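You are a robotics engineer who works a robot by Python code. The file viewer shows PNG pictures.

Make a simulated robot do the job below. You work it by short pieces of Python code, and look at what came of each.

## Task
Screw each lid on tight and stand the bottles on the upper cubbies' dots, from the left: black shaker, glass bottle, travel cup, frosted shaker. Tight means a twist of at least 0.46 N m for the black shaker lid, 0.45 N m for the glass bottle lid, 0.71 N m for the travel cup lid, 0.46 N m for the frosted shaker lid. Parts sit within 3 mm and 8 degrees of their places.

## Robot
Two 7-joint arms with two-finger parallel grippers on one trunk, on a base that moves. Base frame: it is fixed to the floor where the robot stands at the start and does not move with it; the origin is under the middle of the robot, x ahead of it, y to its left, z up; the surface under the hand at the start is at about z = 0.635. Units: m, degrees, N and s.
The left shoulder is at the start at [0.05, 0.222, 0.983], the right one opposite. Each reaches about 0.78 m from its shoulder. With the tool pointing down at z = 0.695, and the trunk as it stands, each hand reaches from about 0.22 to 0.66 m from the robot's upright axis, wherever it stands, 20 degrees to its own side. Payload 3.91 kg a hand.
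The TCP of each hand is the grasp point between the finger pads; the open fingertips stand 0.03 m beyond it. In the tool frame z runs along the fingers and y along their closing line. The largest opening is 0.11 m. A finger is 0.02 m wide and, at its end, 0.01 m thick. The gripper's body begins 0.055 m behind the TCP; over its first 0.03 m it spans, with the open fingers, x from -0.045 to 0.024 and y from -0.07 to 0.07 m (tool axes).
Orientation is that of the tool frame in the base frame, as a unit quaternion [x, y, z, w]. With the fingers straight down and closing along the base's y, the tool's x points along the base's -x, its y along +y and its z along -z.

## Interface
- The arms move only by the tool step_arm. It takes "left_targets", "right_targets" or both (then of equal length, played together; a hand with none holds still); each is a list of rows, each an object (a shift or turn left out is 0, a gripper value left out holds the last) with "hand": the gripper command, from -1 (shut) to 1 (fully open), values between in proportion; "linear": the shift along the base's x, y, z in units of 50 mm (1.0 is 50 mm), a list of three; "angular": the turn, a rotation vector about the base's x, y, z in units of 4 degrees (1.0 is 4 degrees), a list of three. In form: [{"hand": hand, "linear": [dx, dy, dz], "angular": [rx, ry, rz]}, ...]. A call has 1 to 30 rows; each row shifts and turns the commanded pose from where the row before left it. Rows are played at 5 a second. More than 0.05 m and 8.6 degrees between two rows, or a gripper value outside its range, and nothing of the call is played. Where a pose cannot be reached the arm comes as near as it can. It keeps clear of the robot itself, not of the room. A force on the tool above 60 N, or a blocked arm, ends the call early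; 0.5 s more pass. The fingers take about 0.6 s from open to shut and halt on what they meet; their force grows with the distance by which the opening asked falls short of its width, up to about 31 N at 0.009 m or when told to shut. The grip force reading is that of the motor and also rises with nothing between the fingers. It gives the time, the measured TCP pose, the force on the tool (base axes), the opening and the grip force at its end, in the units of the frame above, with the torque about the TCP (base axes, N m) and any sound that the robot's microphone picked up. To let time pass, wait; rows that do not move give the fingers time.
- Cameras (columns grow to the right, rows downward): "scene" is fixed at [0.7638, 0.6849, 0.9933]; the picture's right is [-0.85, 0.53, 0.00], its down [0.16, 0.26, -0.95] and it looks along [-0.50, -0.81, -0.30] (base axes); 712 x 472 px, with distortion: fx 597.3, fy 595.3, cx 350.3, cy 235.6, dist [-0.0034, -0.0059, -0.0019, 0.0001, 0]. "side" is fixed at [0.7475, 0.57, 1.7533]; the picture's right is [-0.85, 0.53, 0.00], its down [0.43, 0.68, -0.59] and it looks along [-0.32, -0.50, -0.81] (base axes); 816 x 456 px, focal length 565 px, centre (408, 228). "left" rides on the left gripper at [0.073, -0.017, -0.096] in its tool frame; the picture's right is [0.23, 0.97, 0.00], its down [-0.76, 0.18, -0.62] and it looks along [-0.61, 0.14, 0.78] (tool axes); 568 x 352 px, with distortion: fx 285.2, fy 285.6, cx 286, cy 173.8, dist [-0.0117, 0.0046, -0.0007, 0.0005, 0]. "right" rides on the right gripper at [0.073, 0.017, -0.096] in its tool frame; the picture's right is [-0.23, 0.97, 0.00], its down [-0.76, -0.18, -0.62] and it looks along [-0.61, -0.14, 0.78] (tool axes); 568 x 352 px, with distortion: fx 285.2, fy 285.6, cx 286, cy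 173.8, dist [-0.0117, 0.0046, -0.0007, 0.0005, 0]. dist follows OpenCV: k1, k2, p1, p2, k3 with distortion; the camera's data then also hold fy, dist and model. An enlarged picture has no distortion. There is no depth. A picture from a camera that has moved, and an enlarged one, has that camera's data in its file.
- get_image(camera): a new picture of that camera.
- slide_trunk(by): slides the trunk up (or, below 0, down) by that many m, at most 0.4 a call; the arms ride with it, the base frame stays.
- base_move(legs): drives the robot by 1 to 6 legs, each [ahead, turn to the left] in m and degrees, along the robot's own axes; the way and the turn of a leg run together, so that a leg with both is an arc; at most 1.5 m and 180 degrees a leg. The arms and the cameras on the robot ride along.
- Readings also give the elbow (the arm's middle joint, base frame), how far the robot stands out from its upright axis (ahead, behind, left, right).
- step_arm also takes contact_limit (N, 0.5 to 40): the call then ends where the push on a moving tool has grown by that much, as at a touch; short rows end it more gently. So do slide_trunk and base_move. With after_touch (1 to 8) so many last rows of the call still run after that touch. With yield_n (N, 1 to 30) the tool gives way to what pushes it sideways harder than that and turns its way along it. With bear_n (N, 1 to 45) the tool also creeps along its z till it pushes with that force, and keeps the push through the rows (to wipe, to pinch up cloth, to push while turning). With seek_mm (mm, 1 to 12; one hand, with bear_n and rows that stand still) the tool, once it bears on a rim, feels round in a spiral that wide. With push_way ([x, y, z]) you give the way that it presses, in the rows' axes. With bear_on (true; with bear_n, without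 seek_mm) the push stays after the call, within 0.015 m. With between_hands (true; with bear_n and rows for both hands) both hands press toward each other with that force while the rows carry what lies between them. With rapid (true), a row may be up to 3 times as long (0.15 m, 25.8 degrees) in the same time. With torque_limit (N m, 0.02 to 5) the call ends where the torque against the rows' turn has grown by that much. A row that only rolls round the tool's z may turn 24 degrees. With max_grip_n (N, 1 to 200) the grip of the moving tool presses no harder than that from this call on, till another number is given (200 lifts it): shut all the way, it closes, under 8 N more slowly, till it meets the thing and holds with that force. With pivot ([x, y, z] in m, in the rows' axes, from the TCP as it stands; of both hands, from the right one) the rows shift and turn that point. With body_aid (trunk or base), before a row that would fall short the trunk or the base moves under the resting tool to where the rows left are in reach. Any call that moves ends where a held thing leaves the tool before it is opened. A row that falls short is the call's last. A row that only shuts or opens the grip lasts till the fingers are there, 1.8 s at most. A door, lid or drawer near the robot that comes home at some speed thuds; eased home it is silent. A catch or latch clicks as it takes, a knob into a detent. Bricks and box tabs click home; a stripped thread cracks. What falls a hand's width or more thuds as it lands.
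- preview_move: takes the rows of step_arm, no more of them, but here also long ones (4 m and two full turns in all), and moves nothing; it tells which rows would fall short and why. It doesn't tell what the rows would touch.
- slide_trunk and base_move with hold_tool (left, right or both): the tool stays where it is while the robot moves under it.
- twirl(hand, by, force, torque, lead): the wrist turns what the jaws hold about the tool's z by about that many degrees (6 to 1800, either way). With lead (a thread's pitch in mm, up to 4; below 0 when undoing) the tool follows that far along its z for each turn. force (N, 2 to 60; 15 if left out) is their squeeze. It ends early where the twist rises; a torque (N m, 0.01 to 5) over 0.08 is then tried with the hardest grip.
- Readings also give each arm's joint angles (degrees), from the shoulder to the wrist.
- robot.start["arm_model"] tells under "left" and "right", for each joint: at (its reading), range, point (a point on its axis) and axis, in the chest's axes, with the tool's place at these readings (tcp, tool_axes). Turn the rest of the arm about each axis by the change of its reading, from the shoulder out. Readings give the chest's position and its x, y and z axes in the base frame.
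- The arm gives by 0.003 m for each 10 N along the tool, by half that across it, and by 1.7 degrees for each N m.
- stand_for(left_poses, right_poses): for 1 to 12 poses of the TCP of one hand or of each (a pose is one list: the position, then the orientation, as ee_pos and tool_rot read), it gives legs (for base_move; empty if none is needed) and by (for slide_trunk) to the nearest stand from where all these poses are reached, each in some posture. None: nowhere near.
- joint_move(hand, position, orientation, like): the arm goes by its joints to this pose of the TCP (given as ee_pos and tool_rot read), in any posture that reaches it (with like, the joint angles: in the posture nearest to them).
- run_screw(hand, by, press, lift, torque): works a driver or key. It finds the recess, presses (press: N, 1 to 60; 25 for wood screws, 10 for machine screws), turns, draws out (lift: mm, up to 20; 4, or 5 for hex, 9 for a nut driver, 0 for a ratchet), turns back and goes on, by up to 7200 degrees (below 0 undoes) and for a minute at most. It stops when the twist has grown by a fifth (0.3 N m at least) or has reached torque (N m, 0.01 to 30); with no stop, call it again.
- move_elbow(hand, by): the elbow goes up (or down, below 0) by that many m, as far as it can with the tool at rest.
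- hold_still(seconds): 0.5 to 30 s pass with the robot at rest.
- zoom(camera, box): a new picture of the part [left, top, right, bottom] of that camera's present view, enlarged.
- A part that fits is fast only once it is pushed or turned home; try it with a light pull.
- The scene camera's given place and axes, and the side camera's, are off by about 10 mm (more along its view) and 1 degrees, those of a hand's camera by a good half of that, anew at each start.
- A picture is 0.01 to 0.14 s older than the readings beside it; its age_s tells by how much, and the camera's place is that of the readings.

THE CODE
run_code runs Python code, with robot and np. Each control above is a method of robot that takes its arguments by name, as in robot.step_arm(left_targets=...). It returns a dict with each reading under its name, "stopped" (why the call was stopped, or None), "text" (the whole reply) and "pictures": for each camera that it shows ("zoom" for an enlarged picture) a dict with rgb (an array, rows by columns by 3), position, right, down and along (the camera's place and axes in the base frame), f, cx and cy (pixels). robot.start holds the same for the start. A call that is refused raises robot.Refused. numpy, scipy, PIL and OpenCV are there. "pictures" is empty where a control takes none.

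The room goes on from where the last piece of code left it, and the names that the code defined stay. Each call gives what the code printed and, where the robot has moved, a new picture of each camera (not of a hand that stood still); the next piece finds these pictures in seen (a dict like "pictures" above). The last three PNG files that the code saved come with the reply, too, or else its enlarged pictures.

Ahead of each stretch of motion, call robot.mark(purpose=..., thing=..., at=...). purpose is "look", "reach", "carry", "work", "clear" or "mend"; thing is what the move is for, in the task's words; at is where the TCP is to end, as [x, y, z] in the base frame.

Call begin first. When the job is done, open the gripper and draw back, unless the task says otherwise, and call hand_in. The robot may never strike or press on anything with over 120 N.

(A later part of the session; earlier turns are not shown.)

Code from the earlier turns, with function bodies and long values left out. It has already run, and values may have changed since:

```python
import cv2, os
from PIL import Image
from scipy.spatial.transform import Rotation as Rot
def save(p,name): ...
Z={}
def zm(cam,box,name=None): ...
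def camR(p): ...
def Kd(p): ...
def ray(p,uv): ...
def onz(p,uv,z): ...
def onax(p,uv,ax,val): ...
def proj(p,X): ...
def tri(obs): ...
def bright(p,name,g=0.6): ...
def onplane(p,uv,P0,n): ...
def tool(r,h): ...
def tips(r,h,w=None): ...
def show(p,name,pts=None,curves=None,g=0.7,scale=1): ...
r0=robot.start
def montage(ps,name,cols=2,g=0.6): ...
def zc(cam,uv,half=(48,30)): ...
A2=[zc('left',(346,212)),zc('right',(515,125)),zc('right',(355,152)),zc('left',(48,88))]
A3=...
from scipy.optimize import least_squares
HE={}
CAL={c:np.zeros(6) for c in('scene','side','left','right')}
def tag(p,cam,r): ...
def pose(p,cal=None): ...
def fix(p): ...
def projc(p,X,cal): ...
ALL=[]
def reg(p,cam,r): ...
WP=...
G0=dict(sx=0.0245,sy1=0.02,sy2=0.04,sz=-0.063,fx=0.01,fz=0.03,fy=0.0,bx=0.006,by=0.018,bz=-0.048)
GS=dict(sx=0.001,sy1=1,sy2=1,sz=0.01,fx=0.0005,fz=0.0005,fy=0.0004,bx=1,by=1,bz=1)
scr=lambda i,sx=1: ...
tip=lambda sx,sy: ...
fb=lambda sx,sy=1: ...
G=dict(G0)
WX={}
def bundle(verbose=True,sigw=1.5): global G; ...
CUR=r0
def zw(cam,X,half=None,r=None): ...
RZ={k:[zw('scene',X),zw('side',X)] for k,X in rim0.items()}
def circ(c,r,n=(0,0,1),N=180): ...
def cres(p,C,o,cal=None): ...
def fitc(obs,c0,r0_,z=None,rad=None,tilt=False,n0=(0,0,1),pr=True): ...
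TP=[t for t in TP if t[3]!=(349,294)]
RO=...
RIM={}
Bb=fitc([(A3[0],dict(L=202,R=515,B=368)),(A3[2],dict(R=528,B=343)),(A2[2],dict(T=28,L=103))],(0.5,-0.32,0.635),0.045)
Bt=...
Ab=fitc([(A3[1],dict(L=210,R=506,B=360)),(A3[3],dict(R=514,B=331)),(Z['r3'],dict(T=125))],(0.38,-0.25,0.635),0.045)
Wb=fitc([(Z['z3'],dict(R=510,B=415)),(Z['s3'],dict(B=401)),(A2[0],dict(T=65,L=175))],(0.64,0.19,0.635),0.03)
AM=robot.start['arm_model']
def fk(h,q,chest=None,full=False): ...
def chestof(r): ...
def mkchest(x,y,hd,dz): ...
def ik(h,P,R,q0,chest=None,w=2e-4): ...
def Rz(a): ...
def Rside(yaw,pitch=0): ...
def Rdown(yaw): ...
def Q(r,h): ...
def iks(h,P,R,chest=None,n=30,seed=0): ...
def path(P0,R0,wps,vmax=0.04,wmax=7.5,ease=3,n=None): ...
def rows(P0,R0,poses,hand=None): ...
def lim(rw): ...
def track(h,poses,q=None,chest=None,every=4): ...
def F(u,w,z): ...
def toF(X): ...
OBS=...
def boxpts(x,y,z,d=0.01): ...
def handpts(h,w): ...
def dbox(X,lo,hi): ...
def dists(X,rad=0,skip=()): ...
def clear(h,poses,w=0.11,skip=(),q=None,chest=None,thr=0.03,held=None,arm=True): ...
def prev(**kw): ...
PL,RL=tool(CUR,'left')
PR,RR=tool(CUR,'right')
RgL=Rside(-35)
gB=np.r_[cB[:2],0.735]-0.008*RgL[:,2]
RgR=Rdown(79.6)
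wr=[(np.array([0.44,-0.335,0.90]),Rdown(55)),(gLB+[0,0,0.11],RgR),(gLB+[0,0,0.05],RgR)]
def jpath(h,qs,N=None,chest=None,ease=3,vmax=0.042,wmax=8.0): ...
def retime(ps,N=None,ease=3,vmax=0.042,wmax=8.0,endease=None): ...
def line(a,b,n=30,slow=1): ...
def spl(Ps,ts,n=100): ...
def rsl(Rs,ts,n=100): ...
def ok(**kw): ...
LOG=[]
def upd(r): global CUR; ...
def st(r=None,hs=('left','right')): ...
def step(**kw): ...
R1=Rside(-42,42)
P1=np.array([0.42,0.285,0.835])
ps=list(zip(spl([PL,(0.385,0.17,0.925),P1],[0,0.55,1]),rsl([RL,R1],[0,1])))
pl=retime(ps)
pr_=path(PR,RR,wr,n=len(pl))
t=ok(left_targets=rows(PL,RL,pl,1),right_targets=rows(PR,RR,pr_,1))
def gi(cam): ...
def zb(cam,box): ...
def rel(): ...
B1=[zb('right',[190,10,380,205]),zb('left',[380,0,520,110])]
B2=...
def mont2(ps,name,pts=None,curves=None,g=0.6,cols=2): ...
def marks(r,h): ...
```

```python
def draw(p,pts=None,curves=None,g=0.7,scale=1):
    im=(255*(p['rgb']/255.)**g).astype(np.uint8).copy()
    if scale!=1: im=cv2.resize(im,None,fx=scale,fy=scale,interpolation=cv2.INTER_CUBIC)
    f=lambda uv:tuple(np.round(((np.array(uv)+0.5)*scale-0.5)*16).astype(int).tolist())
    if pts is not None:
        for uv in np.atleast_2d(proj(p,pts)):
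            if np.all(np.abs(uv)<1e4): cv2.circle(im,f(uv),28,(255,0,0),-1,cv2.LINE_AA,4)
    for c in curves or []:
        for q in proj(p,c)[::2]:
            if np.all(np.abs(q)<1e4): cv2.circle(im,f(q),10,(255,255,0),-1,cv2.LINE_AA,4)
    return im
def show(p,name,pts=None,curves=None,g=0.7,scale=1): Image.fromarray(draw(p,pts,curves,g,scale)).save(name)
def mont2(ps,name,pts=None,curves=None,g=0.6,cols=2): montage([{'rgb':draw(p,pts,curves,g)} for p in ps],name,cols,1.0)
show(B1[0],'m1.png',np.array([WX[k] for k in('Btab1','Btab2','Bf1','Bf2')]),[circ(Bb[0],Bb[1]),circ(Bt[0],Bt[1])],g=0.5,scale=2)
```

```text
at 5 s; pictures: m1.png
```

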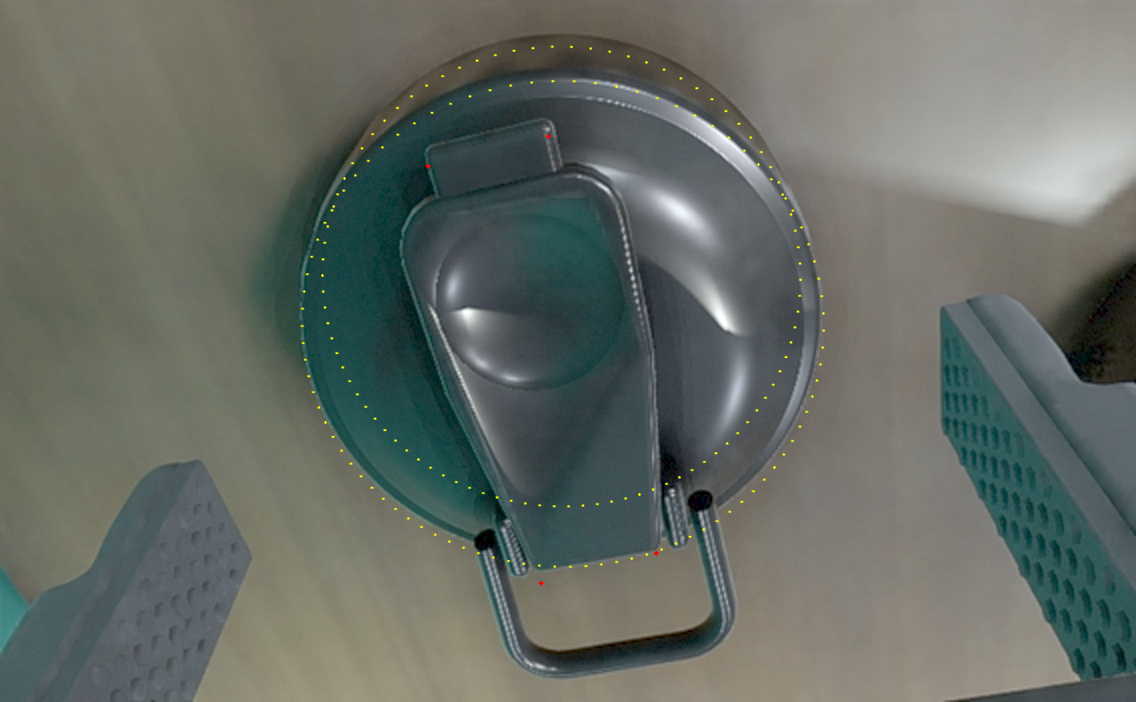

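```python
r1=CUR
TP+=[(B2[0],'left',fb(1,-1),(542,202),2),(B2[0],'left',fb(-1,-1),(584,251),2),(B2[0],'left',tip(1,1),(235,264),3),(B2[0],'left',tip(-1,1),(290,328),3),
(B2[1],'left',scr(3),(568,8),2),(B2[1],'left',scr(1),(548,241),2),(B2[1],'left',scr(0),(541,313),2)]
TP+=[(B2[2],'right',scr(i,-1),uv,2) for i,uv in enumerate([(175,89),(252,82),(434,67),(507,62)])]
TP+=[(B2[3],'right',scr(i,-1),uv,2) for i,uv in enumerate([(282,233),(337,218),(466,180),(519,165)])]
WP['btn'].append((B1[1],(293,47.3)))
WP['Btab1'].append((B1[0],(276,60)));WP['Btab2'].append((B1[0],(213,73.5)))
CI={'rim_'+k:dict(x=np.r_[RIM[k][0],RIM[k][1]],obs=list(zip(RZ[k],RO[k]))) for k in RIM}
CI['rim_glass']['obs'].append((B1[1],dict(L=195.5,R=438,T=77,B=330.5)))
CI['rim_travel']['obs'].append((Z['r1'],dict(R=116,T=58,B=229)))
CI['T_Bb']=dict(x=np.r_[Bb[0],Bb[1]],obs=[(A3[0],dict(L=202,R=515,B=368)),(A3[2],dict(R=528,B=343)),(A2[2],dict(T=28,L=103)),(B1[0],dict(T=17.5))])
CI['Bt']=dict(x=np.r_[Bt[0],Bt[1]],obs=[(A3[0],dict(L=197,R=511,B=293)),(A3[2],dict(L=300,T=138)),(A2[2],dict(R=429,B=327,L=112)),(B1[0],dict(L=150.5,R=410,T=35.5))])
CI['T_Ab']=dict(x=np.r_[Ab[0],Ab[1]],obs=[(A3[1],dict(L=210,R=506,B=360)),(A3[3],dict(R=514,B=331)),(Z['r3'],dict(T=125))])
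CI['T_Wb']=dict(x=np.r_[Wb[0],Wb[1]],obs=[(Z['z3'],dict(R=510,B=415)),(Z['s3'],dict(B=401)),(A2[0],dict(T=65,L=175))])
G0['tz']=0.635;GS['tz']=0.003;G['tz']=0.635
PN={}  # per-pose tool position noise
def key(p,h): return (h,)+tuple(np.round(p['tools'][h][0],4))
def pose(p,cal=None):
    c=p['cam']; cal=cal or CAL; d=cal[c]
    if c in HE:
        P,R=p['tools'][c]; o=P+R@HE[c][0]; Rc=R@HE[c][1]
        o=0.75*o+0.25*p['pos0']+cal.get('PN',PN).get(key(p,c),0)
    else: o,Rc=p['pos0'],p['R0']
    return o+Rc@d[:3],Rc@Rot.from_rotvec(d[3:]).as_matrix()
def bundle(verbose=2.5,sigw=1.5):
    global G
    names=list(WP); cams=['scene','side','left','right']; gk=list(G0); cn=list(CI)
    for p in ALL: fix(p)
    ks=sorted({key(p,p['cam']) for n in names for p,_ in WP[n] if p['cam'] in HE}|{key(p,p['cam']) for n in cn for p,_ in CI[n]['obs'] if p['cam'] in HE}|{key(t[0],t[1]) for t in TP if t[0]['cam']!=t[1]})
    x0=np.r_[np.concatenate([CAL[c] for c in cams]),[G[k] for k in gk],np.concatenate([tri(WP[n])[0] for n in names]),np.concatenate([CI[n]['x'] for n in cn]),np.concatenate([PN.get(k,np.zeros(3)) for k in ks])]
    a=24+len(gk);b=a+3*len(names);c_=b+4*len(cn)
    def un(x):
        cal={c:x[6*i:6*i+6] for i,c in enumerate(cams)};cal['PN']=dict(zip(ks,x[c_:].reshape(-1,3)))
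        return cal,dict(zip(gk,x[24:a])),x[a:b].reshape(-1,3),x[b:c_].reshape(-1,4)
    U=circ((0,0,0),1,N=240)
    def res(x,lab=False):
        cal,g,X,Cs=un(x); r=[];L=[]
        for c in cams:
            s_,sr=((0.008,0.015) if c in('scene','side') else (0.005,0.009))
            r+=list(cal[c][:3]/s_)+list(cal[c][3:]/sr)
        r+=[(g[k]-G0[k])/GS[k] for k in gk]+list(x[c_:]/0.0005)
        for n,Xn in zip(names,X):
            for p,uv in WP[n]:
                e=projc(p,Xn,cal)[0]-uv; sg=sigw if p['f']>700 else 0.7
                r+=list(e/sg); L.append((n,p['cam'],e))
            if n.startswith('T_') or n=='corner': r.append((Xn[2]-g['tz'])/0.0005)
        for n,Cn in zip(cn,Cs):
            for p,o in CI[n]['obs']:
                e=np.array(cres(p,Cn[:3]+Cn[3]*U,o,cal));r+=list(e/sigw);L.append((n,p['cam'],e))
            if n.startswith('T_'): r.append((Cn[2]-g['tz']-0.0003)/0.0005)
        for p,h,fn,uv,sg in TP:
            P,R=p['tools'][h];Xt=P+R@np.array(fn(g,p['w'][h]))+cal['PN'].get(key(p,h),0)
            if p['cam']==h: Xt=Xt+0.25*(p['pos0']-P-R@HE[h][0])
            e=projc(p,Xt,cal)[0]-uv; r+=list(e/sg); L.append(('tool '+h,p['cam'],e))
        return L if lab else np.array(r)
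    s=least_squares(res,x0,loss='soft_l1',x_scale=0.001,max_nfev=25)
    cal,G,X,Cs=un(s.x); PN.update(cal.pop('PN')); CAL.update(cal); WX.update(dict(zip(names,X)))
    for n,Cn in zip(cn,Cs): CI[n]['x']=Cn
    for p in ALL: fix(p)
    sd_=np.sqrt(np.diag(np.linalg.pinv(s.jac.T@s.jac)))
    for i,c in enumerate(cams): print(c,'t mm',np.round(cal[c][:3]*1e3,1),'r deg',np.round(np.degrees(cal[c][3:]),2),'sd',np.round(sd_[6*i:6*i+3]*1e3,1),np.round(np.degrees(sd_[6*i+3:6*i+6]),2))
    print({k:round(float(v),4) for k,v in G.items()},'cost',round(s.cost,1))
    for n,c,e in res(s.x,True):
        if np.abs(e).max()>verbose: print('  ',n,c,np.round(e,1))
import time;t0=time.time();bundle();print(time.time()-t0)
for k,v in CI.items(): print(k,v['x'][:3],'dia %.4f'%(2*v['x'][3]))
print({k:np.round(v*1e3,1) for k,v in PN.items()})
```

```text
scene t mm [ -0.8   3.5 -16.2] r deg [ 0.06 -0.27  0.15] sd [1.1 1.  1.7] [0.06 0.07 0.06]
side t mm [-0.5 -9.9  7.5] r deg [-0.5   0.1  -0.25] sd [2.  2.3 2. ] [0.11 0.09 0.06]
left t mm [-2.7  2.1  2.9] r deg [ 0.4  -0.04  0.6 ] sd [0.1 0.4 0.6] [0.08 0.05 0.04]
right t mm [  1.8   2.2 -12. ] r deg [-0.07 -0.27 -0.36] sd [0.2 0.4 0.6] [0.08 0.08 0.05]
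{'sx': 0.0237, 'sy1': 0.0253, 'sy2': 0.0461, 'sz': -0.0644, 'fx': 0.0098, 'fz': 0.0299, 'fy': 0.0009, 'bx': 0.0055, 'by': 0.0158, 'bz': -0.0485, 'tz': 0.6346} cost 40.9
   Bf1 side [0.5 2.7]
   Atab2 side [-0.   4.1]
   rim_travel side [-0.1  1.2 -1.4 -2.5]
   rim_travel right [ 1.5  5.6 -0.3]
   Bt scene [ 0.5 -2.7  0.8]
   tool right right [ 0.1 -3.5]
   tool left side [ 7.1 -1.8]
5.040409088134766
rim_black [0.5254 0.22   0.7896] dia 0.0819
rim_glass [0.4201 0.1227 0.7831] dia 0.0616
rim_travel [ 0.3048 -0.4187  0.7969] dia 0.0785
rim_frost [ 0.4646 -0.4803  0.7613] dia 0.0785
T_Bb [ 0.5031 -0.3228  0.6347] dia 0.0920
Bt [ 0.5028 -0.3227  0.6574] dia 0.0907
T_Ab [ 0.3765 -0.2493  0.6349] dia 0.0890
T_Wb [0.6468 0.1914 0.6348] dia 0.0696
{('left', np.float64(0.3412), np.float64(0.0013), np.float64(0.9587)): array([ 0.5, -0.2, -0.2]), ('left', np.float64(0.42), np.float64(0.2838), np.float64(0.8344)): array([-0.2,  0.1,  0.1]), ('right', np.float64(0.283), np.float64(-0.3861), np.float64(0.947)): array([-0.3, -0.2, -0.1]), ('right', np.float64(0.5021), np.float64(-0.3223), np.float64(0.7175)): array([0.1, 0.3, 0.1])}
at 5 s; pictures: none, as the robot has not moved
```

```python
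PL,RL=tool(CUR,'left');PR,RR=tool(CUR,'right')
cB=CI['rim_black']['x'][:3].copy();gB=np.r_[cB[:2],0.735]-0.008*RgL[:,2]
pre=gB-0.075*RgL[:,2]+[0,0,0.01]
q0=Q(CUR,'left')
for seed in([70,80,-105,110,-90,-36,-15],[85,80,-125,110,-90,-45,-15],[60,80,-95,110,-90,-30,-15]):
    qp,e,a=ik('left',pre,RgL,np.array(seed,float));print(np.round(qp))
    ps,qs=jpath('left',[q0,qp]);ps=[(PL,RL)]+ps[6:]+line((pre,RgL),(gB,RgL),slow=1.8)
    pl=retime(ps,wmax=6);print(lim(rows(PL,RL,pl)));track('left',pl,every=2);clear('left',pl)
```

```text
[  65.   75. -111.  107. -103.  -41.   -8.]
(13, np.float64(0.023), np.float64(5.92))
0 [0.425 0.283 0.831] [ 73.  91. -79. 124. -83.  36. -13.] el [0.07 0.52 0.98] 
2 [0.452 0.279 0.812] [ 69.  88. -83. 121. -87.  21. -12.] el [0.08 0.52 0.97] 
4 [0.473 0.276 0.785] [ 57.  83. -82. 116. -86.   1. -19.] el [0.1  0.52 0.96] 
6 [0.473 0.271 0.76 ] [  52.   79.  -88.  111. -102.  -21.   -8.] el [0.11 0.51 0.94] 
8 [0.466 0.261 0.744] [  48.   74.  -90.  106. -107.  -36.   -7.] el [0.12 0.5  0.92] 
10 [0.503 0.236 0.738] [  49.   67.  -88.  101. -104.  -32.   -9.] el [0.15 0.49 0.9 ] 
12 [0.519 0.225 0.735] [  50.   63.  -88.   98. -103.  -31.  -10.] el [0.17 0.48 0.89] 
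left clear: [('finger', 'black', 0.012, 5), ('body', 'black', 0.018, 12), ('finger', 'glass', 0.027, 11)]
[  80.   73. -130.  107.  -99.  -46.   -9.]
(13, np.float64(0.0231), np.float64(5.93))
0 [0.424 0.283 0.831] [ 73.  91. -79. 124. -83.  36. -13.] el [0.07 0.52 0.98] 
2 [0.45  0.274 0.811] [ 69.  87. -83. 121. -86.  21. -13.] el [0.08 0.52 0.97] 
4 [0.472 0.267 0.784] [ 58.  83. -83. 116. -86.   1. -17.] el [0.1  0.51 0.95] 
6 [0.473 0.265 0.758] [  53.   78.  -89.  111. -101.  -21.   -8.] el [0.11 0.51 0.94] 
8 [0.466 0.261 0.744] [  48.   74.  -91.  106. -107.  -36.   -7.] el [0.12 0.5  0.92] 
10 [0.503 0.236 0.738] [  50.   67.  -89.  101. -104.  -32.   -9.] el [0.15 0.49 0.9 ] 
12 [0.519 0.225 0.735] [  51.   63.  -89.   98. -103.  -31.  -10.] el [0.17 0.48 0.89] 
left clear: [('finger', 'black', 0.013, 11), ('body', 'black', 0.018, 12), ('finger', 'glass', 0.027, 11)]
[  56.   76. -101.  107. -106.  -39.   -7.]
(13, np.float64(0.023), np.float64(5.92))
0 [0.425 0.284 0.831] [ 73.  91. -79. 124. -83.  36. -13.] el [0.07 0.52 0.98] 
2 [0.453 0.281 0.812] [ 69.  88. -83. 120. -88.  21. -12.] el [0.08 0.52 0.97] 
4 [0.474 0.278 0.786] [ 65.  84. -90. 116. -94.  -0. -11.] el [0.1  0.52 0.96] 
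6 [0.473 0.273 0.761] [  58.   79.  -94.  111. -101.  -22.   -8.] el [0.11 0.51 0.94] 
8 [0.466 0.261 0.744] [  53.   74.  -97.  106. -106.  -37.   -8.] el [0.13 0.5  0.92] 
10 [0.503 0.236 0.738] [  54.   67.  -95.  101. -102.  -34.  -10.] el [0.16 0.49 0.9 ] 
12 [0.519 0.225 0.735] [  55.   63.  -94.   98. -101.  -33.  -11.] el [0.17 0.48 0.9 ] 
left clear: [('finger', 'black', 0.012, 5), ('body', 'black', 0.018, 12), ('finger', 'glass', 0.027, 11)]
at 5 s; pictures: none, as the robot has not moved
```

```python
pre=gB-0.085*RgL[:,2]+[0,0,0.006]
qp,e,a=ik('left',pre,RgL,np.array([65,80,-105,110,-90,-36,-15.]))
ps,qs=jpath('left',[q0,qp]);ps=ps[6:]
ps=[(p-RgL[:,2]*0.014*np.sin(np.pi*i/len(ps)),r) for i,(p,r) in enumerate(ps)]
ps=[(PL,RL)]+ps+line((pre,RgL),(gB,RgL),slow=1.9)
pl=retime(ps,wmax=6);print(lim(rows(PL,RL,pl)));qe=track('left',pl,every=2);clear('left',pl)
cLB=(CI['T_Bb']['x'][:3]+CI['Bt']['x'][:3])/2;gLB=np.r_[cLB[:2],0.668]
pr_=retime([(PR,RR)]+line((PR,RR),(gLB+[0,0,0.035],RgR),10)+line((gLB+[0,0,0.035],RgR),(gLB,RgR),20),N=len(pl));clear('right',pr_)
t=ok(left_targets=rows(PL,RL,pl,1),right_targets=rows(PR,RR,pr_,1));print(t)
if t.startswith('every') and qe[5]<0:
    robot.mark(purpose='reach',thing='black shaker and black shaker lid',at=gB.tolist())
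    r=step(left_targets=rows(PL,RL,pl,1),right_targets=rows(PR,RR,pr_,1));print(gB,gLB)
```

```text
(14, np.float64(0.0212), np.float64(5.75))
0 [0.424 0.284 0.831] [ 73.  91. -79. 124. -83.  36. -13.] el [0.07 0.52 0.98] 
2 [0.444 0.286 0.811] [ 69.  90. -83. 121. -85.  21. -15.] el [0.07 0.52 0.98] 
4 [0.459 0.288 0.785] [ 29.  86. -54. 117. -56.   2. -50.] el [0.08 0.52 0.96] 
6 [0.461 0.283 0.759] [-13.  61.  -6. 112. -54.  12. -73.] el [0.04 0.48 0.84] 
8 [0.453 0.271 0.741] [-15.  40.   2. 107. -50.  26. -91.] el [0.01 0.41 0.76] 
10 [0.488 0.246 0.738] [ -5.  39.  -7. 103. -54.  22. -88.] el [0.05 0.41 0.75] 
12 [0.514 0.228 0.735] [  2.  38. -13.  98. -56.  20. -87.] el [0.08 0.4  0.75] 
13 [0.519 0.225 0.735] [  3.  37. -14.  98. -56.  20. -87.] el [0.08 0.4  0.75] 
left clear: [('finger', 'black', 0.013, 11), ('body', 'black', 0.018, 13), ('finger', 'glass', 0.027, 11)]
right clear: [('finger', 'top', 0.003, 13), ('finger', 'lidB', 0.008, 1), ('finger', 'div', 0.018, 13), ('cam', 'frost', 0.02, 12)]
right hand would fall short: row 9, 11, 13 (row 9: joint 1, 2 at its end (1 is at the shoulder); short by 0.006 m and 0.0 degrees; another posture of the arm reaches the last pose; with body_aid the robot looks for a place from which the rows are in reach)
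at 5 s; pictures: scene, side
```

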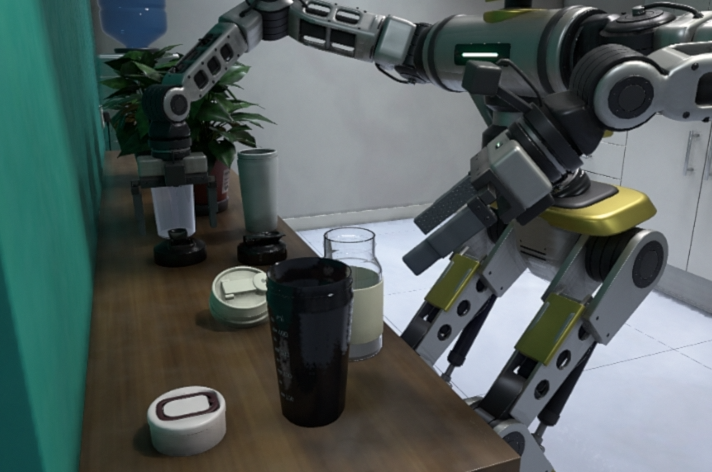

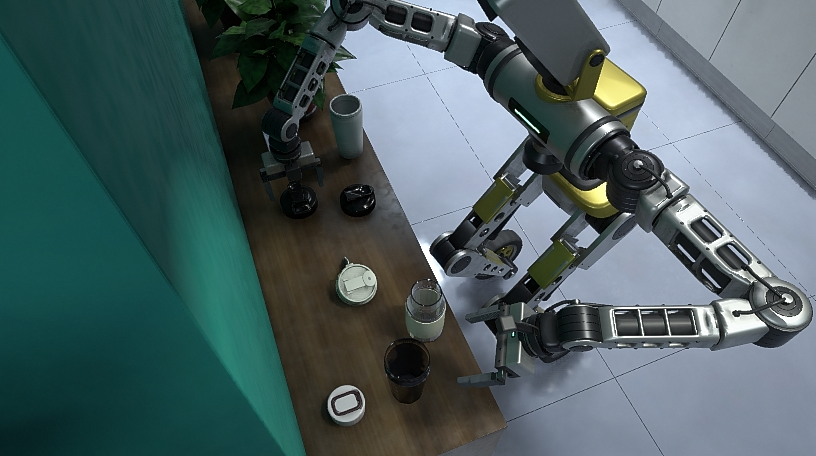

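```python
clear('left',[(PL-[0,0,0.042],RL)],thr=0.06,arm=False)
robot.mark(purpose='reach',thing='black shaker lid',at=gLB.tolist())
r=upd(robot.slide_trunk(by=-0.042));st()
PL,RL=tool(CUR,'left');PR,RR=tool(CUR,'right');q0=Q(CUR,'left')
```

```text
left clear: [('finger', 'glass', 0.054, 0), ('finger', 'black', 0.055, 0)]
t 6.0 stopped None base [0.0027, -0.0023, -0.0] chest [0.0, -0.0001, 0.9425]
left [0.4201 0.2846 0.7923] z [ 0.551 -0.498 -0.67 ] x [ 0.498 -0.449  0.742] w 0.1101 g 0.1 F [0.5, 0.0, 0.6] T [-0.01, -0.02, -0.03] q [75.1, 91.1, -80.0, 124.5, -82.5, 38.7, -13.6] el [0.0617, 0.5207, 0.9389]
right [ 0.5026 -0.3215  0.6772] z [ 0.     0.003 -1.   ] x [-0.183 -0.983 -0.003] w 0.1101 g 0.1 F [-0.9, -0.6, 0.1] T [-0.01, -0.03, -0.02] q [-66.4, 140.4, 34.0, 81.4, 118.9, -55.7, -55.9] el [0.2735, -0.4041, 1.0237]
at 6 s; pictures: scene, right, left, side
```

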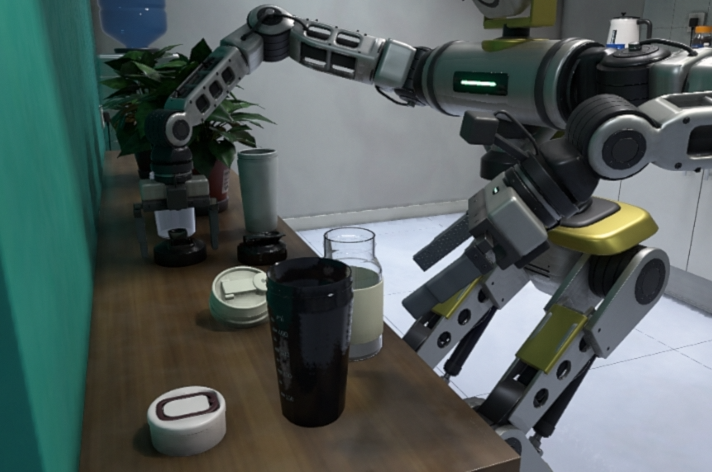

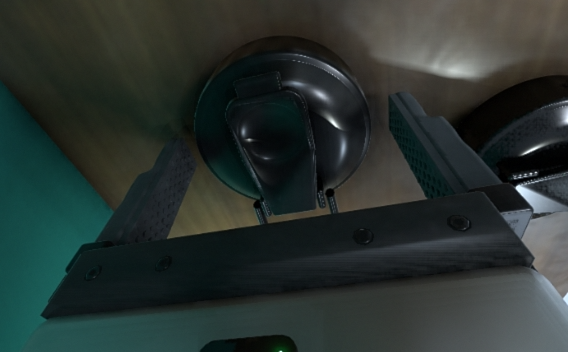

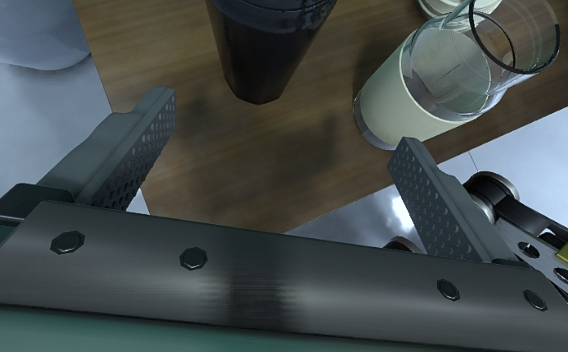

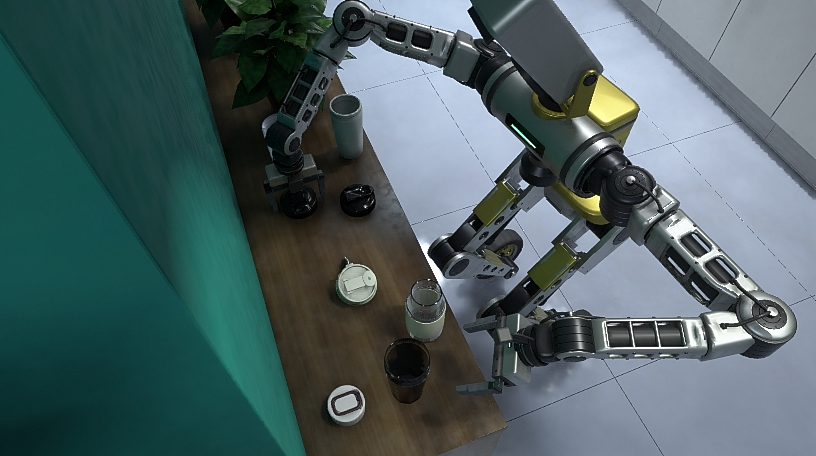

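```python
def trackq(h,poses,q=None,chest=None,sub=1):
    q=Q(CUR,h) if q is None else q;out=[];last=fk(h,q,chest)
    for ps_ in poses:
        for p,r,_ in line(last,ps_,sub): q,e,a=ik(h,p,r,q,chest)
        last=ps_;out.append(np.r_[q,e,a])
    return np.array(out)
pre=gB-0.08*RgL[:,2]+[0,0,0.004]
cands=[]
for seed in([75,80,-95,110,-90,-25,-15],[70,78,-95,108,-90,-30,-15],[80,78,-110,108,-90,-30,-15],[60,78,-85,108,-90,-30,-15]):
    qp,e,a=ik('left',pre,RgL,np.array(seed,float))
    ps,qs=jpath('left',[q0,qp]);ps=[(PL,RL)]+ps[6:]+line((pre,RgL),(gB,RgL),slow=1.9)
    pl=retime(ps,wmax=6);T=trackq('left',pl,sub=2);print(np.round(qp),len(pl));print(np.round(T[:,4:7]).T);clear('left',pl,arm=False);cands.append(pl)
```

```text
[  65.   81. -106.  113. -104.  -35.   -7.] 14
[[ -83.  -85.  -87.  -90.  -93.  -96. -100. -103. -105. -102. -100.  -97.  -96.  -96.]
 [  36.   31.   22.   13.    4.   -6.  -16.  -25.  -34.  -32.  -31.  -29.  -29.  -28.]
 [ -13.  -13.  -12.  -11.  -10.   -9.   -8.   -7.   -6.   -8.  -11.  -12.  -13.  -14.]]
left clear: [('finger', 'black', 0.013, 11), ('body', 'black', 0.018, 13), ('finger', 'glass', 0.027, 11)]
[  63.   81. -104.  113. -105.  -35.   -6.] 14
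[[ -83.  -85.  -87.  -90.  -93.  -96. -100. -103. -105. -102. -100.  -97.  -96.  -96.]
 [  36.   31.   22.   13.    4.   -6.  -16.  -25.  -34.  -32.  -31.  -29.  -29.  -28.]
 [ -13.  -13.  -12.  -11.  -10.   -9.   -8.   -7.   -6.   -8.  -11.  -12.  -13.  -14.]]
left clear: [('finger', 'black', 0.013, 11), ('body', 'black', 0.018, 13), ('finger', 'glass', 0.027, 11)]
[  75.   80. -116.  113. -103.  -37.   -7.] 14
[[ -83.  -85.  -87.  -90.  -92.  -96.  -99. -102. -105. -102. -100.  -97.  -96.  -95.]
 [  36.   31.   22.   13.    4.   -6.  -16.  -25.  -34.  -32.  -31.  -29.  -29.  -28.]
 [ -13.  -13.  -12.  -11.  -11.   -9.   -8.   -7.   -6.   -8.  -11.  -12.  -13.  -14.]]
left clear: [('finger', 'black', 0.013, 11), ('body', 'black', 0.018, 13), ('finger', 'glass', 0.027, 11)]
[  54.   81.  -93.  113. -106.  -33.   -6.] 14
[[ -83.  -85.  -88.  -91.  -94.  -97. -100. -103. -106. -103. -100.  -98.  -96.  -96.]
 [  36.   31.   22.   13.    4.   -6.  -16.  -25.  -34.  -32.  -30.  -29.  -28.  -28.]
 [ -13.  -13.  -12.  -11.  -10.   -9.   -8.   -7.   -6.   -8.  -10.  -12.  -13.  -14.]]
left clear: [('finger', 'black', 0.013, 11), ('body', 'black', 0.018, 13), ('finger', 'glass', 0.027, 11)]
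at 6 s; pictures: none, as the robot has not moved
```

```python
pl=cands[0]
pr_=retime([(PR,RR)]+line((PR,RR),(gLB,RgR),10),N=len(pl))
t=ok(left_targets=rows(PL,RL,pl,1),right_targets=rows(PR,RR,pr_,1));print(t)
if t.startswith('every'):
    robot.mark(purpose='reach',thing='black shaker and black shaker lid',at=gB.tolist())
    r=step(left_targets=rows(PL,RL,pl,1),right_targets=rows(PR,RR,pr_,1));print(gB,gLB)
    p=zb('right',[170,10,400,215]);show(p,'m1.png',None,[circ(CI['T_Bb']['x'][:3],CI['T_Bb']['x'][3]),circ(CI['Bt']['x'][:3],CI['Bt']['x'][3])],g=0.5,scale=2)
    B3=[zw('scene',gLB+[0,0,-0.01]),zw('side',gLB),zw('scene',gB,(90,60)),zw('side',gB)]
    mont2(B3,'m2.png',np.r_[marks(CUR,'left'),marks(CUR,'right')])
```

```text
every row is in reach
t 9.1 stopped None base [0.0027, -0.0023, -0.0] chest [-0.0001, -0.0006, 0.9426]
left [0.5184 0.2231 0.7363] z [ 0.819 -0.573  0.002] x [-0.001  0.002  1.   ] w 0.1101 g 0.0 F [0.4, 0.0, 0.9] T [-0.03, -0.02, -0.03] q [56.1, 67.3, -89.6, 104.1, -96.4, -27.1, -13.7] el [0.1604, 0.4902, 0.8713]
right [ 0.5029 -0.3236  0.6675] z [-0.003  0.    -1.   ] x [-0.183 -0.983  0.   ] w 0.1101 g 0.1 F [0.3, -0.1, -0.1] T [0.04, 0.0, -0.02] q [-67.4, 141.2, 32.8, 80.7, 119.7, -54.0, -56.6] el [0.2778, -0.4005, 1.0202]
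  * left joints allow a turn about the tool's z of [160.0, -180.0]
  * right joints allow a turn about the tool's z of [230.0, -110.0]
[0.5188 0.2246 0.735 ] [ 0.503  -0.3227  0.668 ]
m2.png tile 816 475
at 9 s; pictures: scene, right, left, side, m1.png, m2.png
```

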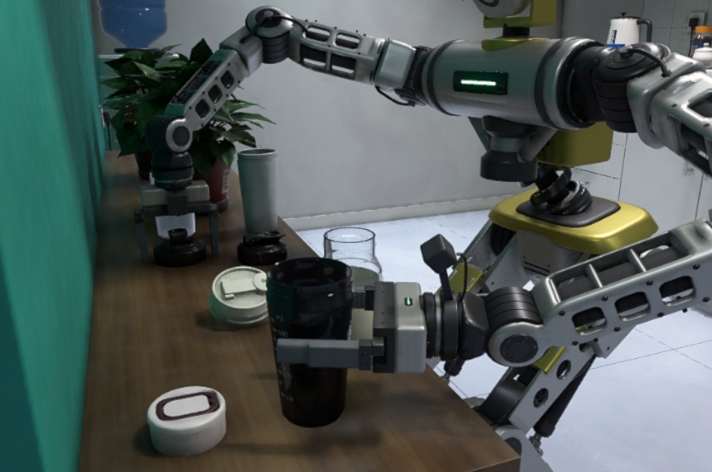

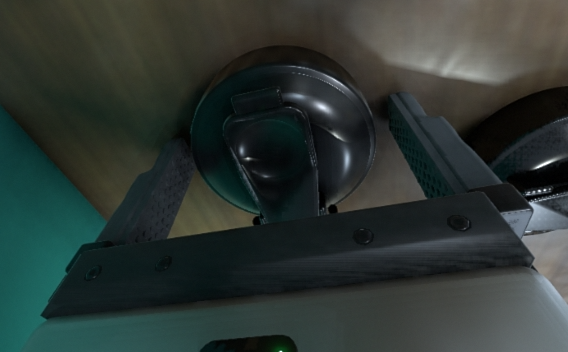

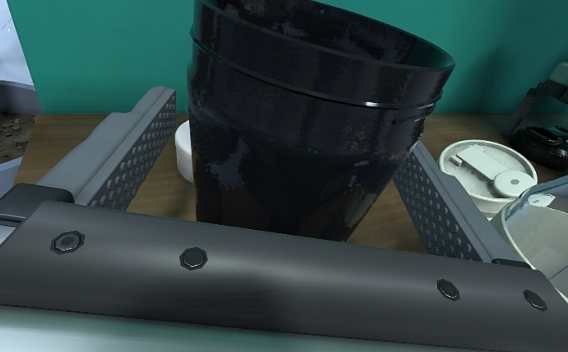

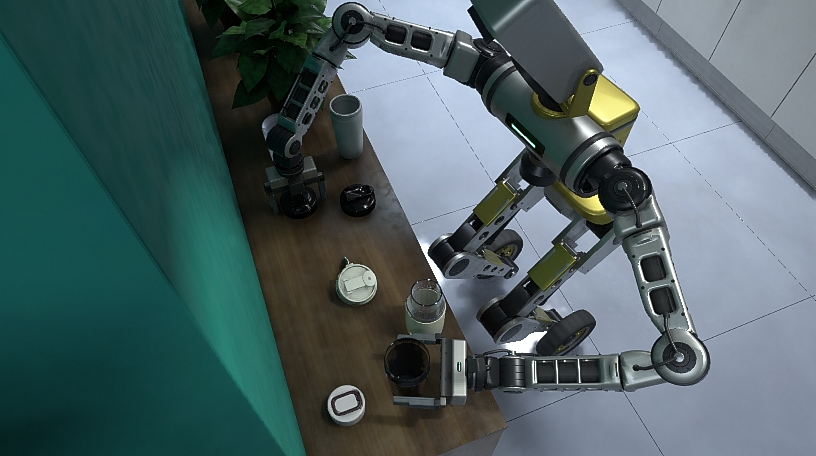

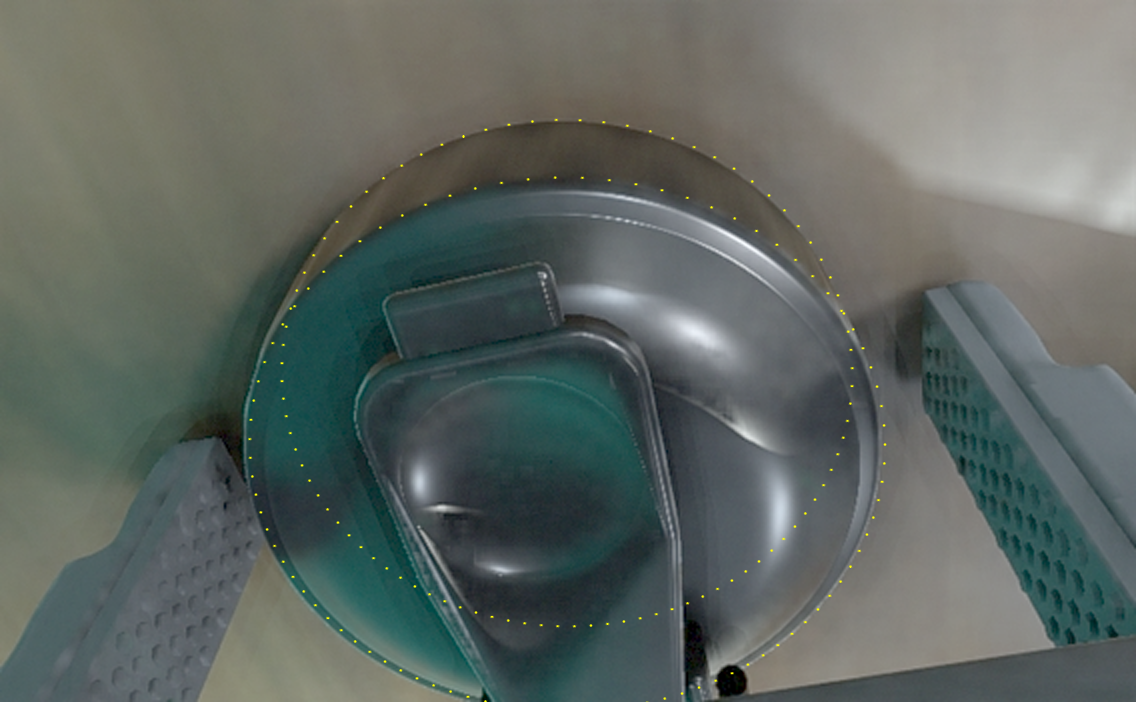

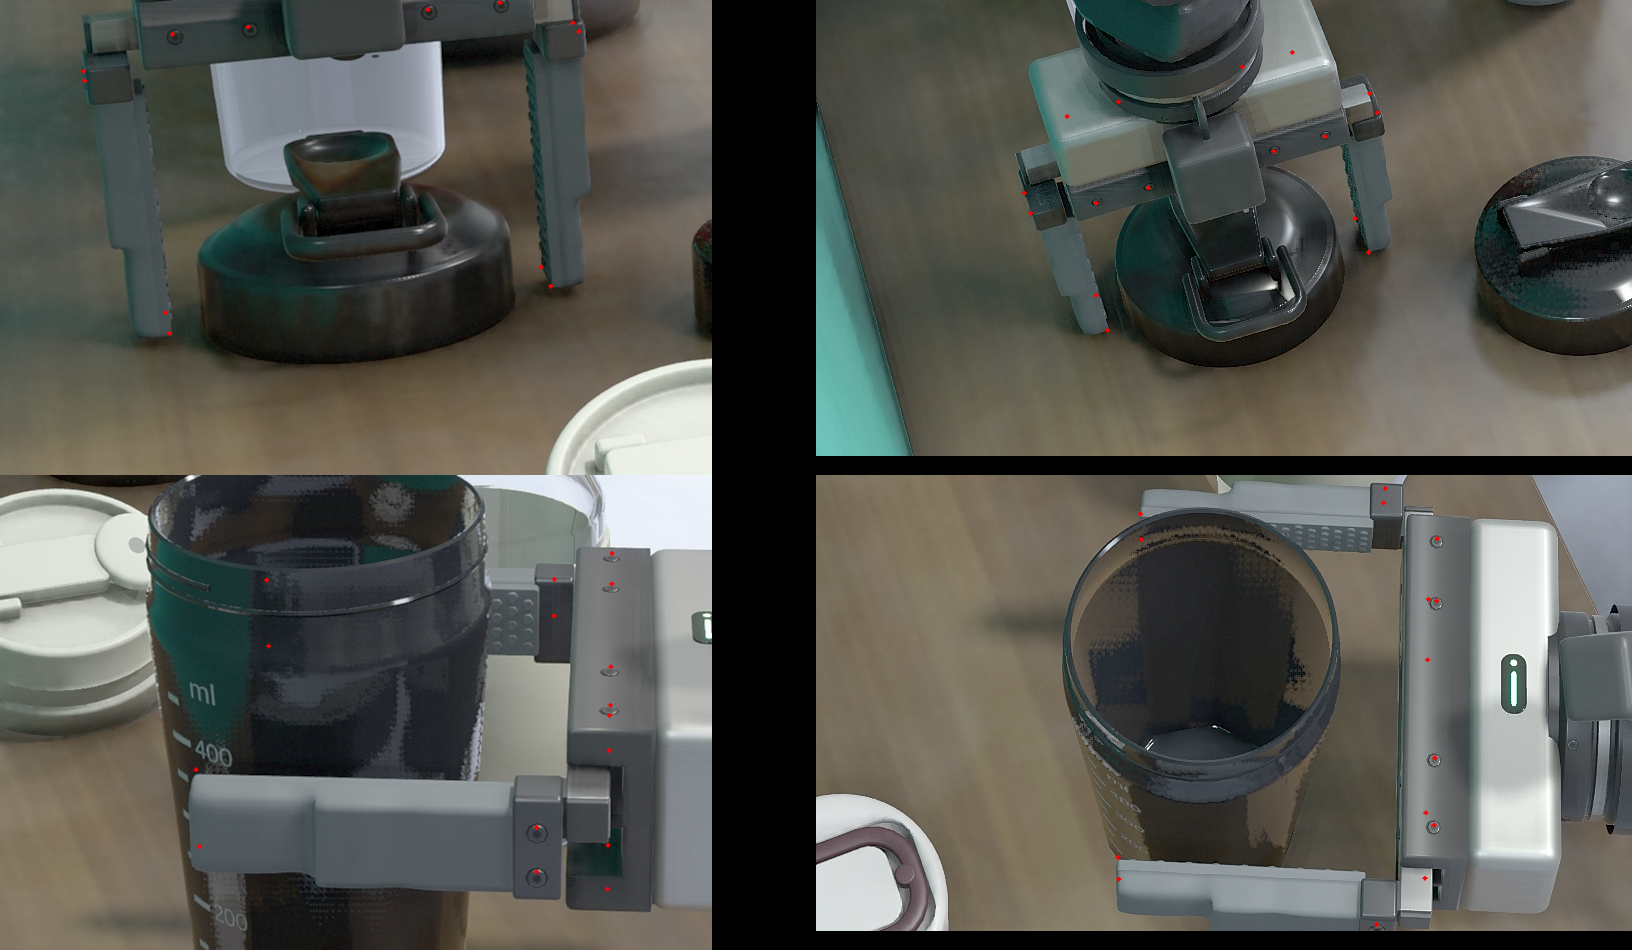

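```python
def mv(d=(0,0,0),a=(0,0,0),hand=None):
    r={'linear':(np.array(d,float)/0.05).tolist(),'angular':(np.array(a,float)/4).tolist()}
    if hand is not None:r['hand']=float(hand)
    return r
def hv(w): return w/0.055-1
robot.mark(purpose='reach',thing='black shaker and black shaker lid',at=gB.tolist())
r=step(left_targets=[mv((0.0005,0.0008,-0.0005),hand=hv(0.09)),mv(hand=hv(0.078)),mv(hand=-1)],right_targets=[mv((0.0002,0.001,0),hand=hv(0.10)),mv(hand=hv(0.092)),mv(hand=-1)])
B4=[zb('right',[170,10,400,215]),zb('left',[170,0,470,186]),zw('scene',gB+[0,0,0.01],(90,60)),zw('side',gB+[0,0,0.03])]
mont2(B4,'m2.png',None,[circ(CI['T_Bb']['x'][:3],CI['T_Bb']['x'][3]),circ(CI['Bt']['x'][:3],CI['Bt']['x'][3]),circ(CI['rim_black']['x'][:3],CI['rim_black']['x'][3])])
```

```text
t 10.4 stopped None base [0.0027, -0.0023, -0.0] chest [-0.0002, -0.0006, 0.9426]
left [0.5192 0.225  0.7349] z [ 0.82  -0.572 -0.001] x [0.002 0.002 1.   ] w 0.0808 g 30.7 F [0.9, -0.5, 2.0] T [-0.1, -0.04, -0.01] q [56.1, 67.3, -89.5, 103.9, -96.6, -27.0, -13.3] el [0.1604, 0.4902, 0.8713]
right [ 0.5023 -0.3217  0.6677] z [ 0.  0. -1.] x [-0.179 -0.984 -0.   ] w 0.0912 g 29.5 F [0.6, 0.1, 0.0] T [-0.02, 0.02, 0.02] q [-67.4, 141.2, 32.8, 80.9, 119.6, -53.9, -56.6] el [0.2778, -0.4005, 1.0202]
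  * left_mean force [0.67, -0.3, 1.35]
  * right_mean force [0.05, -0.11, 0.17]
  * left joints allow a turn about the tool's z of [160.0, -180.0]
  * right joints allow a turn about the tool's z of [230.0, -110.0]
m2.png tile 816 475
at 10 s; pictures: scene, right, left, side, m2.png
```

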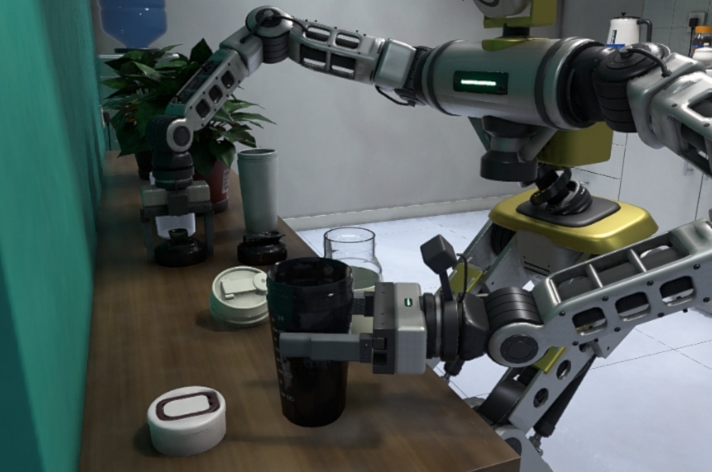

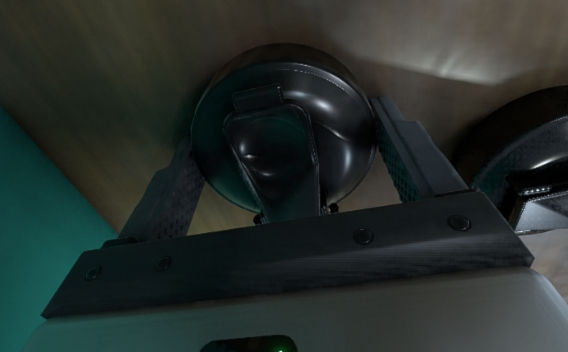

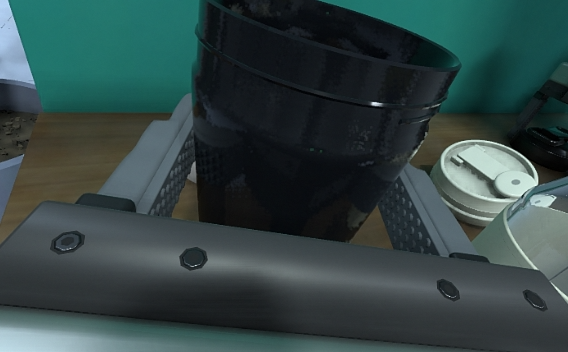

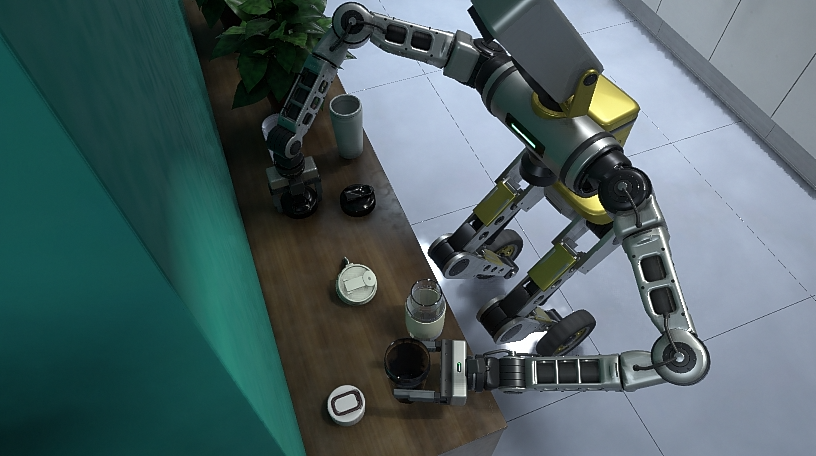

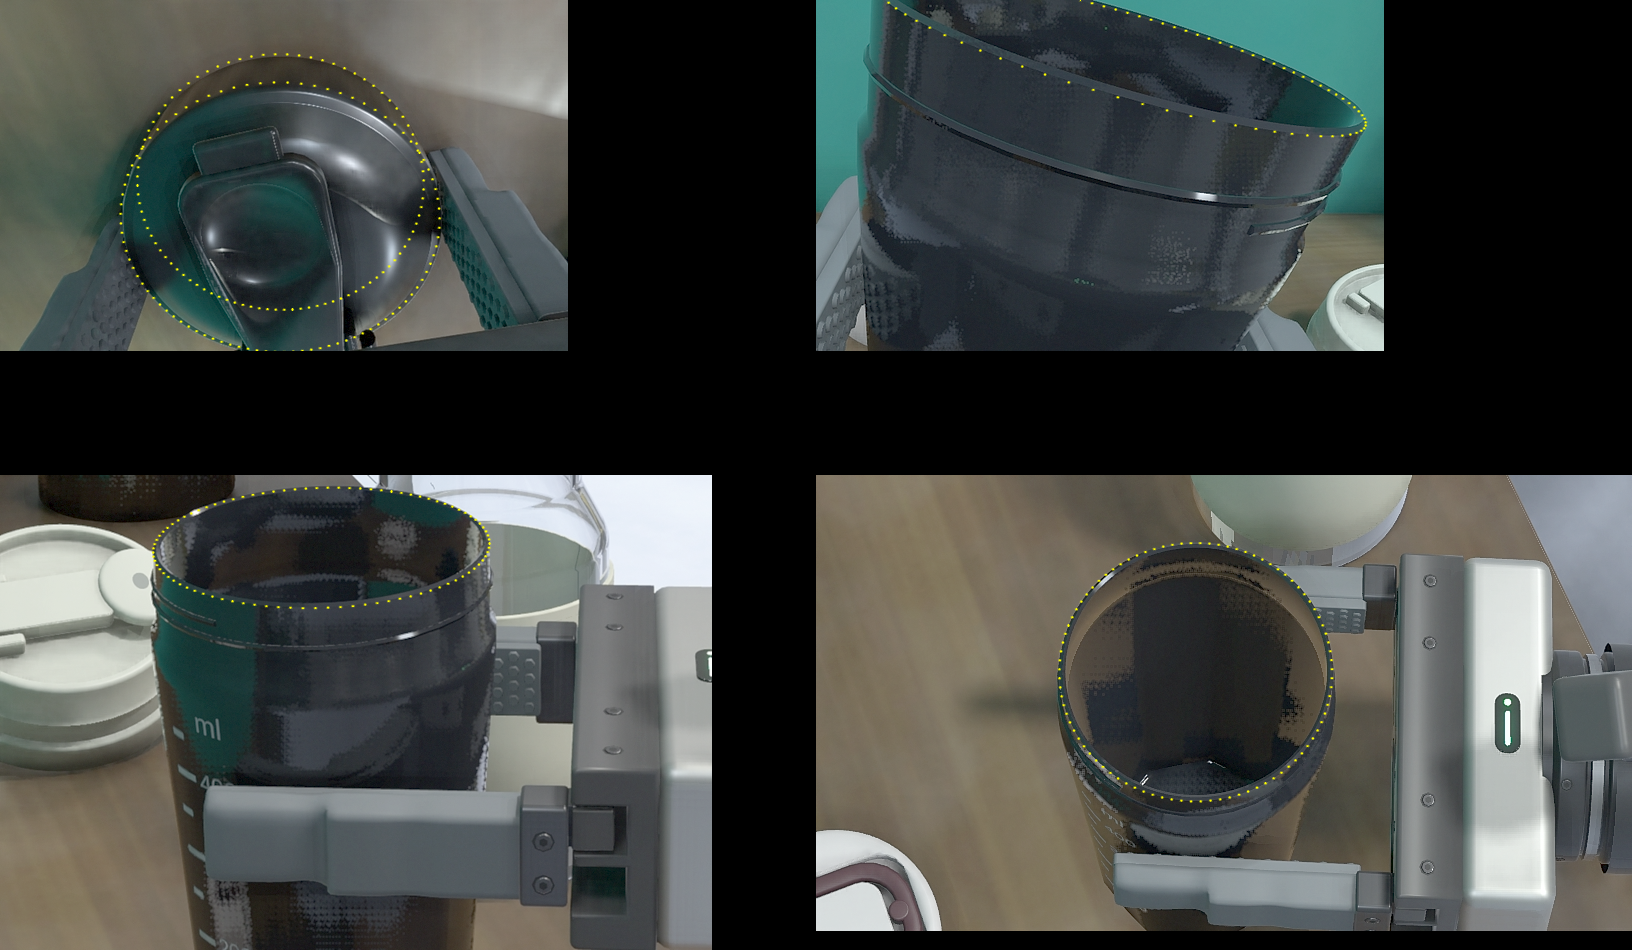

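```python
PL,RL=tool(CUR,'left');PR,RR=tool(CUR,'right')
TZ=0.6346
hb=RL.T@(np.r_[CI['rim_black']['x'][:2],TZ]-PL);print('bottle base in tool',hb); hb[1]=0
def cylpts(base,axis,r,h,n=16):
    return np.vstack([circ(np.array(base)+np.array(axis)*t,r,axis,n) for t in np.linspace(0,h,max(2,int(h/0.015)))]+[np.array(base)[None]])
heldB=cylpts(hb,(1,0,0),0.04,0.155)
heldLB=cylpts((0,0,0.033),(0,0,-1),0.046,0.045)
W=np.array([0.365,-0.150]);RW=Rside(-55)
PW=np.r_[W,TZ-0.0003]-RW@hb
for yaw in(200,215,230):
    q,e,a=ik('right',np.r_[W,0.83],Rdown(yaw),np.array([-50,140,10,100,120,-80,-150.]));print(yaw,np.round(q),e,a)
Ps=spl([PL,PL+[0,-0.004,0.07],(0.505,0.17,0.878),(0.47,0.06,0.885),(0.39,-0.09,0.83),PW+[0,0.002,0.035],PW],[0,0.12,0.27,0.47,0.75,0.9,1])
Rs=rsl([RL,RL,RW,RW],[0,0.12,0.85,1])
pl=retime(list(zip(Ps,Rs)),vmax=0.036);print(lim(rows(PL,RL,pl)));track('left',pl)
clear('left',pl,w=0.081,held=heldB,skip=('black','lidB'))
```

```text
bottle base in tool [-0.1003  0.0002  0.008 ]
200 [ -40.  146.   47.  119.  123.  -66. -138.] 4.7208187954389296e-08 1.190806353617548e-05
215 [ -40.  146.   47.  119.  123.  -66. -153.] 3.088359228416455e-08 5.485497402915357e-06
230 [ -40.  146.   47.  119.  123.  -66. -168.] 1.6380356586045873e-08 6.815798157268257e-06
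(19, np.float64(0.0351), np.float64(1.82))
0 [0.519 0.225 0.744] [ 57.  68. -89. 105. -96. -26. -14.] el [0.16 0.49 0.87] 
4 [0.512 0.194 0.861] [ 76.  73. -90. 118. -60. -14. -40.] el [0.15 0.5  0.92] 
8 [0.472 0.066 0.885] [  94.   57. -107.  128.  -29.  -30.  -65.] el [0.23 0.46 0.95] 
12 [ 0.411 -0.054  0.851] [  88.   33. -109.  129.  -27.  -49.  -71.] el [0.31 0.37 0.93] 
16 [ 0.36  -0.142  0.765] [  73.   15. -113.  117.  -38.  -56.  -71.] el [0.33 0.28 0.85] 
18 [ 0.36  -0.143  0.735] [  70.   14. -115.  113.  -44.  -56.  -68.] el [0.32 0.27 0.83] 
left clear: [('held', 'glass', -0.001, 6), ('held', 'top', 0.0, 18), ('held', 'lidA', 0.014, 18)]
at 10 s; pictures: none, as the robot has not moved
```

```python
def scan(h,P,R,q,chest=None,j=0,vals=()):
    rg=np.array(AM[h]['range']);out=[]
    for v in vals:
        def f(x):
            qq=np.insert(x,j,v);p,r=fk(h,qq,chest);return np.r_[(p-P)*10,Rot.from_matrix(r@R.T).as_rotvec()*2]
        s=least_squares(f,np.delete(q,j));q=np.insert(s.x,j,v);out.append(np.r_[q,s.cost])
    return np.array(out)
for Wc in((0.365,-0.15),(0.35,-0.155),(0.34,-0.155)):
    for z in(0.80,0.83):
        o=scan('right',np.r_[Wc,z],Rdown(215),np.array([-40,146,47,119,123,-66,-153.]),vals=(-30,-40,-50,-60,-65))
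        print(Wc,z,np.round(o[:,1],1),np.round(o[-2]),toF(np.r_[Wc,0]),np.linalg.norm(np.array(Wc)-OBS['lidA'][0]))
```

```text
(0.365, -0.15) 0.8 [163.8 150.  142.2 137.7 136.2] [ -60.  138.   65.  120.  107.  -76. -144.    0.] [0.535  0.0671 0.    ] 0.0990689220765949
(0.365, -0.15) 0.83 [156.3 146.  140.1 136.6 135.6] [ -60.  137.   71.  119.  110.  -82. -145.    0.] [0.535  0.0671 0.    ] 0.0990689220765949
(0.35, -0.155) 0.8 [159.1 146.7 139.6 135.4 134. ] [ -60.  135.   66.  124.  107.  -77. -142.    0.] [0.5427 0.0533 0.    ] 0.09717045310970217
(0.35, -0.155) 0.83 [152.2 142.9 137.5 134.4 133.4] [ -60.  134.   72.  122.  110.  -83. -143.    0.] [0.5427 0.0533 0.    ] 0.09717045310970217
(0.34, -0.155) 0.8 [157.  145.3 138.6 134.6 133.3] [ -60.  135.   67.  126.  106.  -78. -141.    0.] [0.5445 0.0435 0.    ] 0.10041232623404348
(0.34, -0.155) 0.83 [150.3 141.7 136.5 133.6 132.7] [ -60.  134.   73.  125.  110.  -83. -141.    0.] [0.5445 0.0435 0.    ] 0.10041232623404348
at 10 s; pictures: none, as the robot has not moved
```

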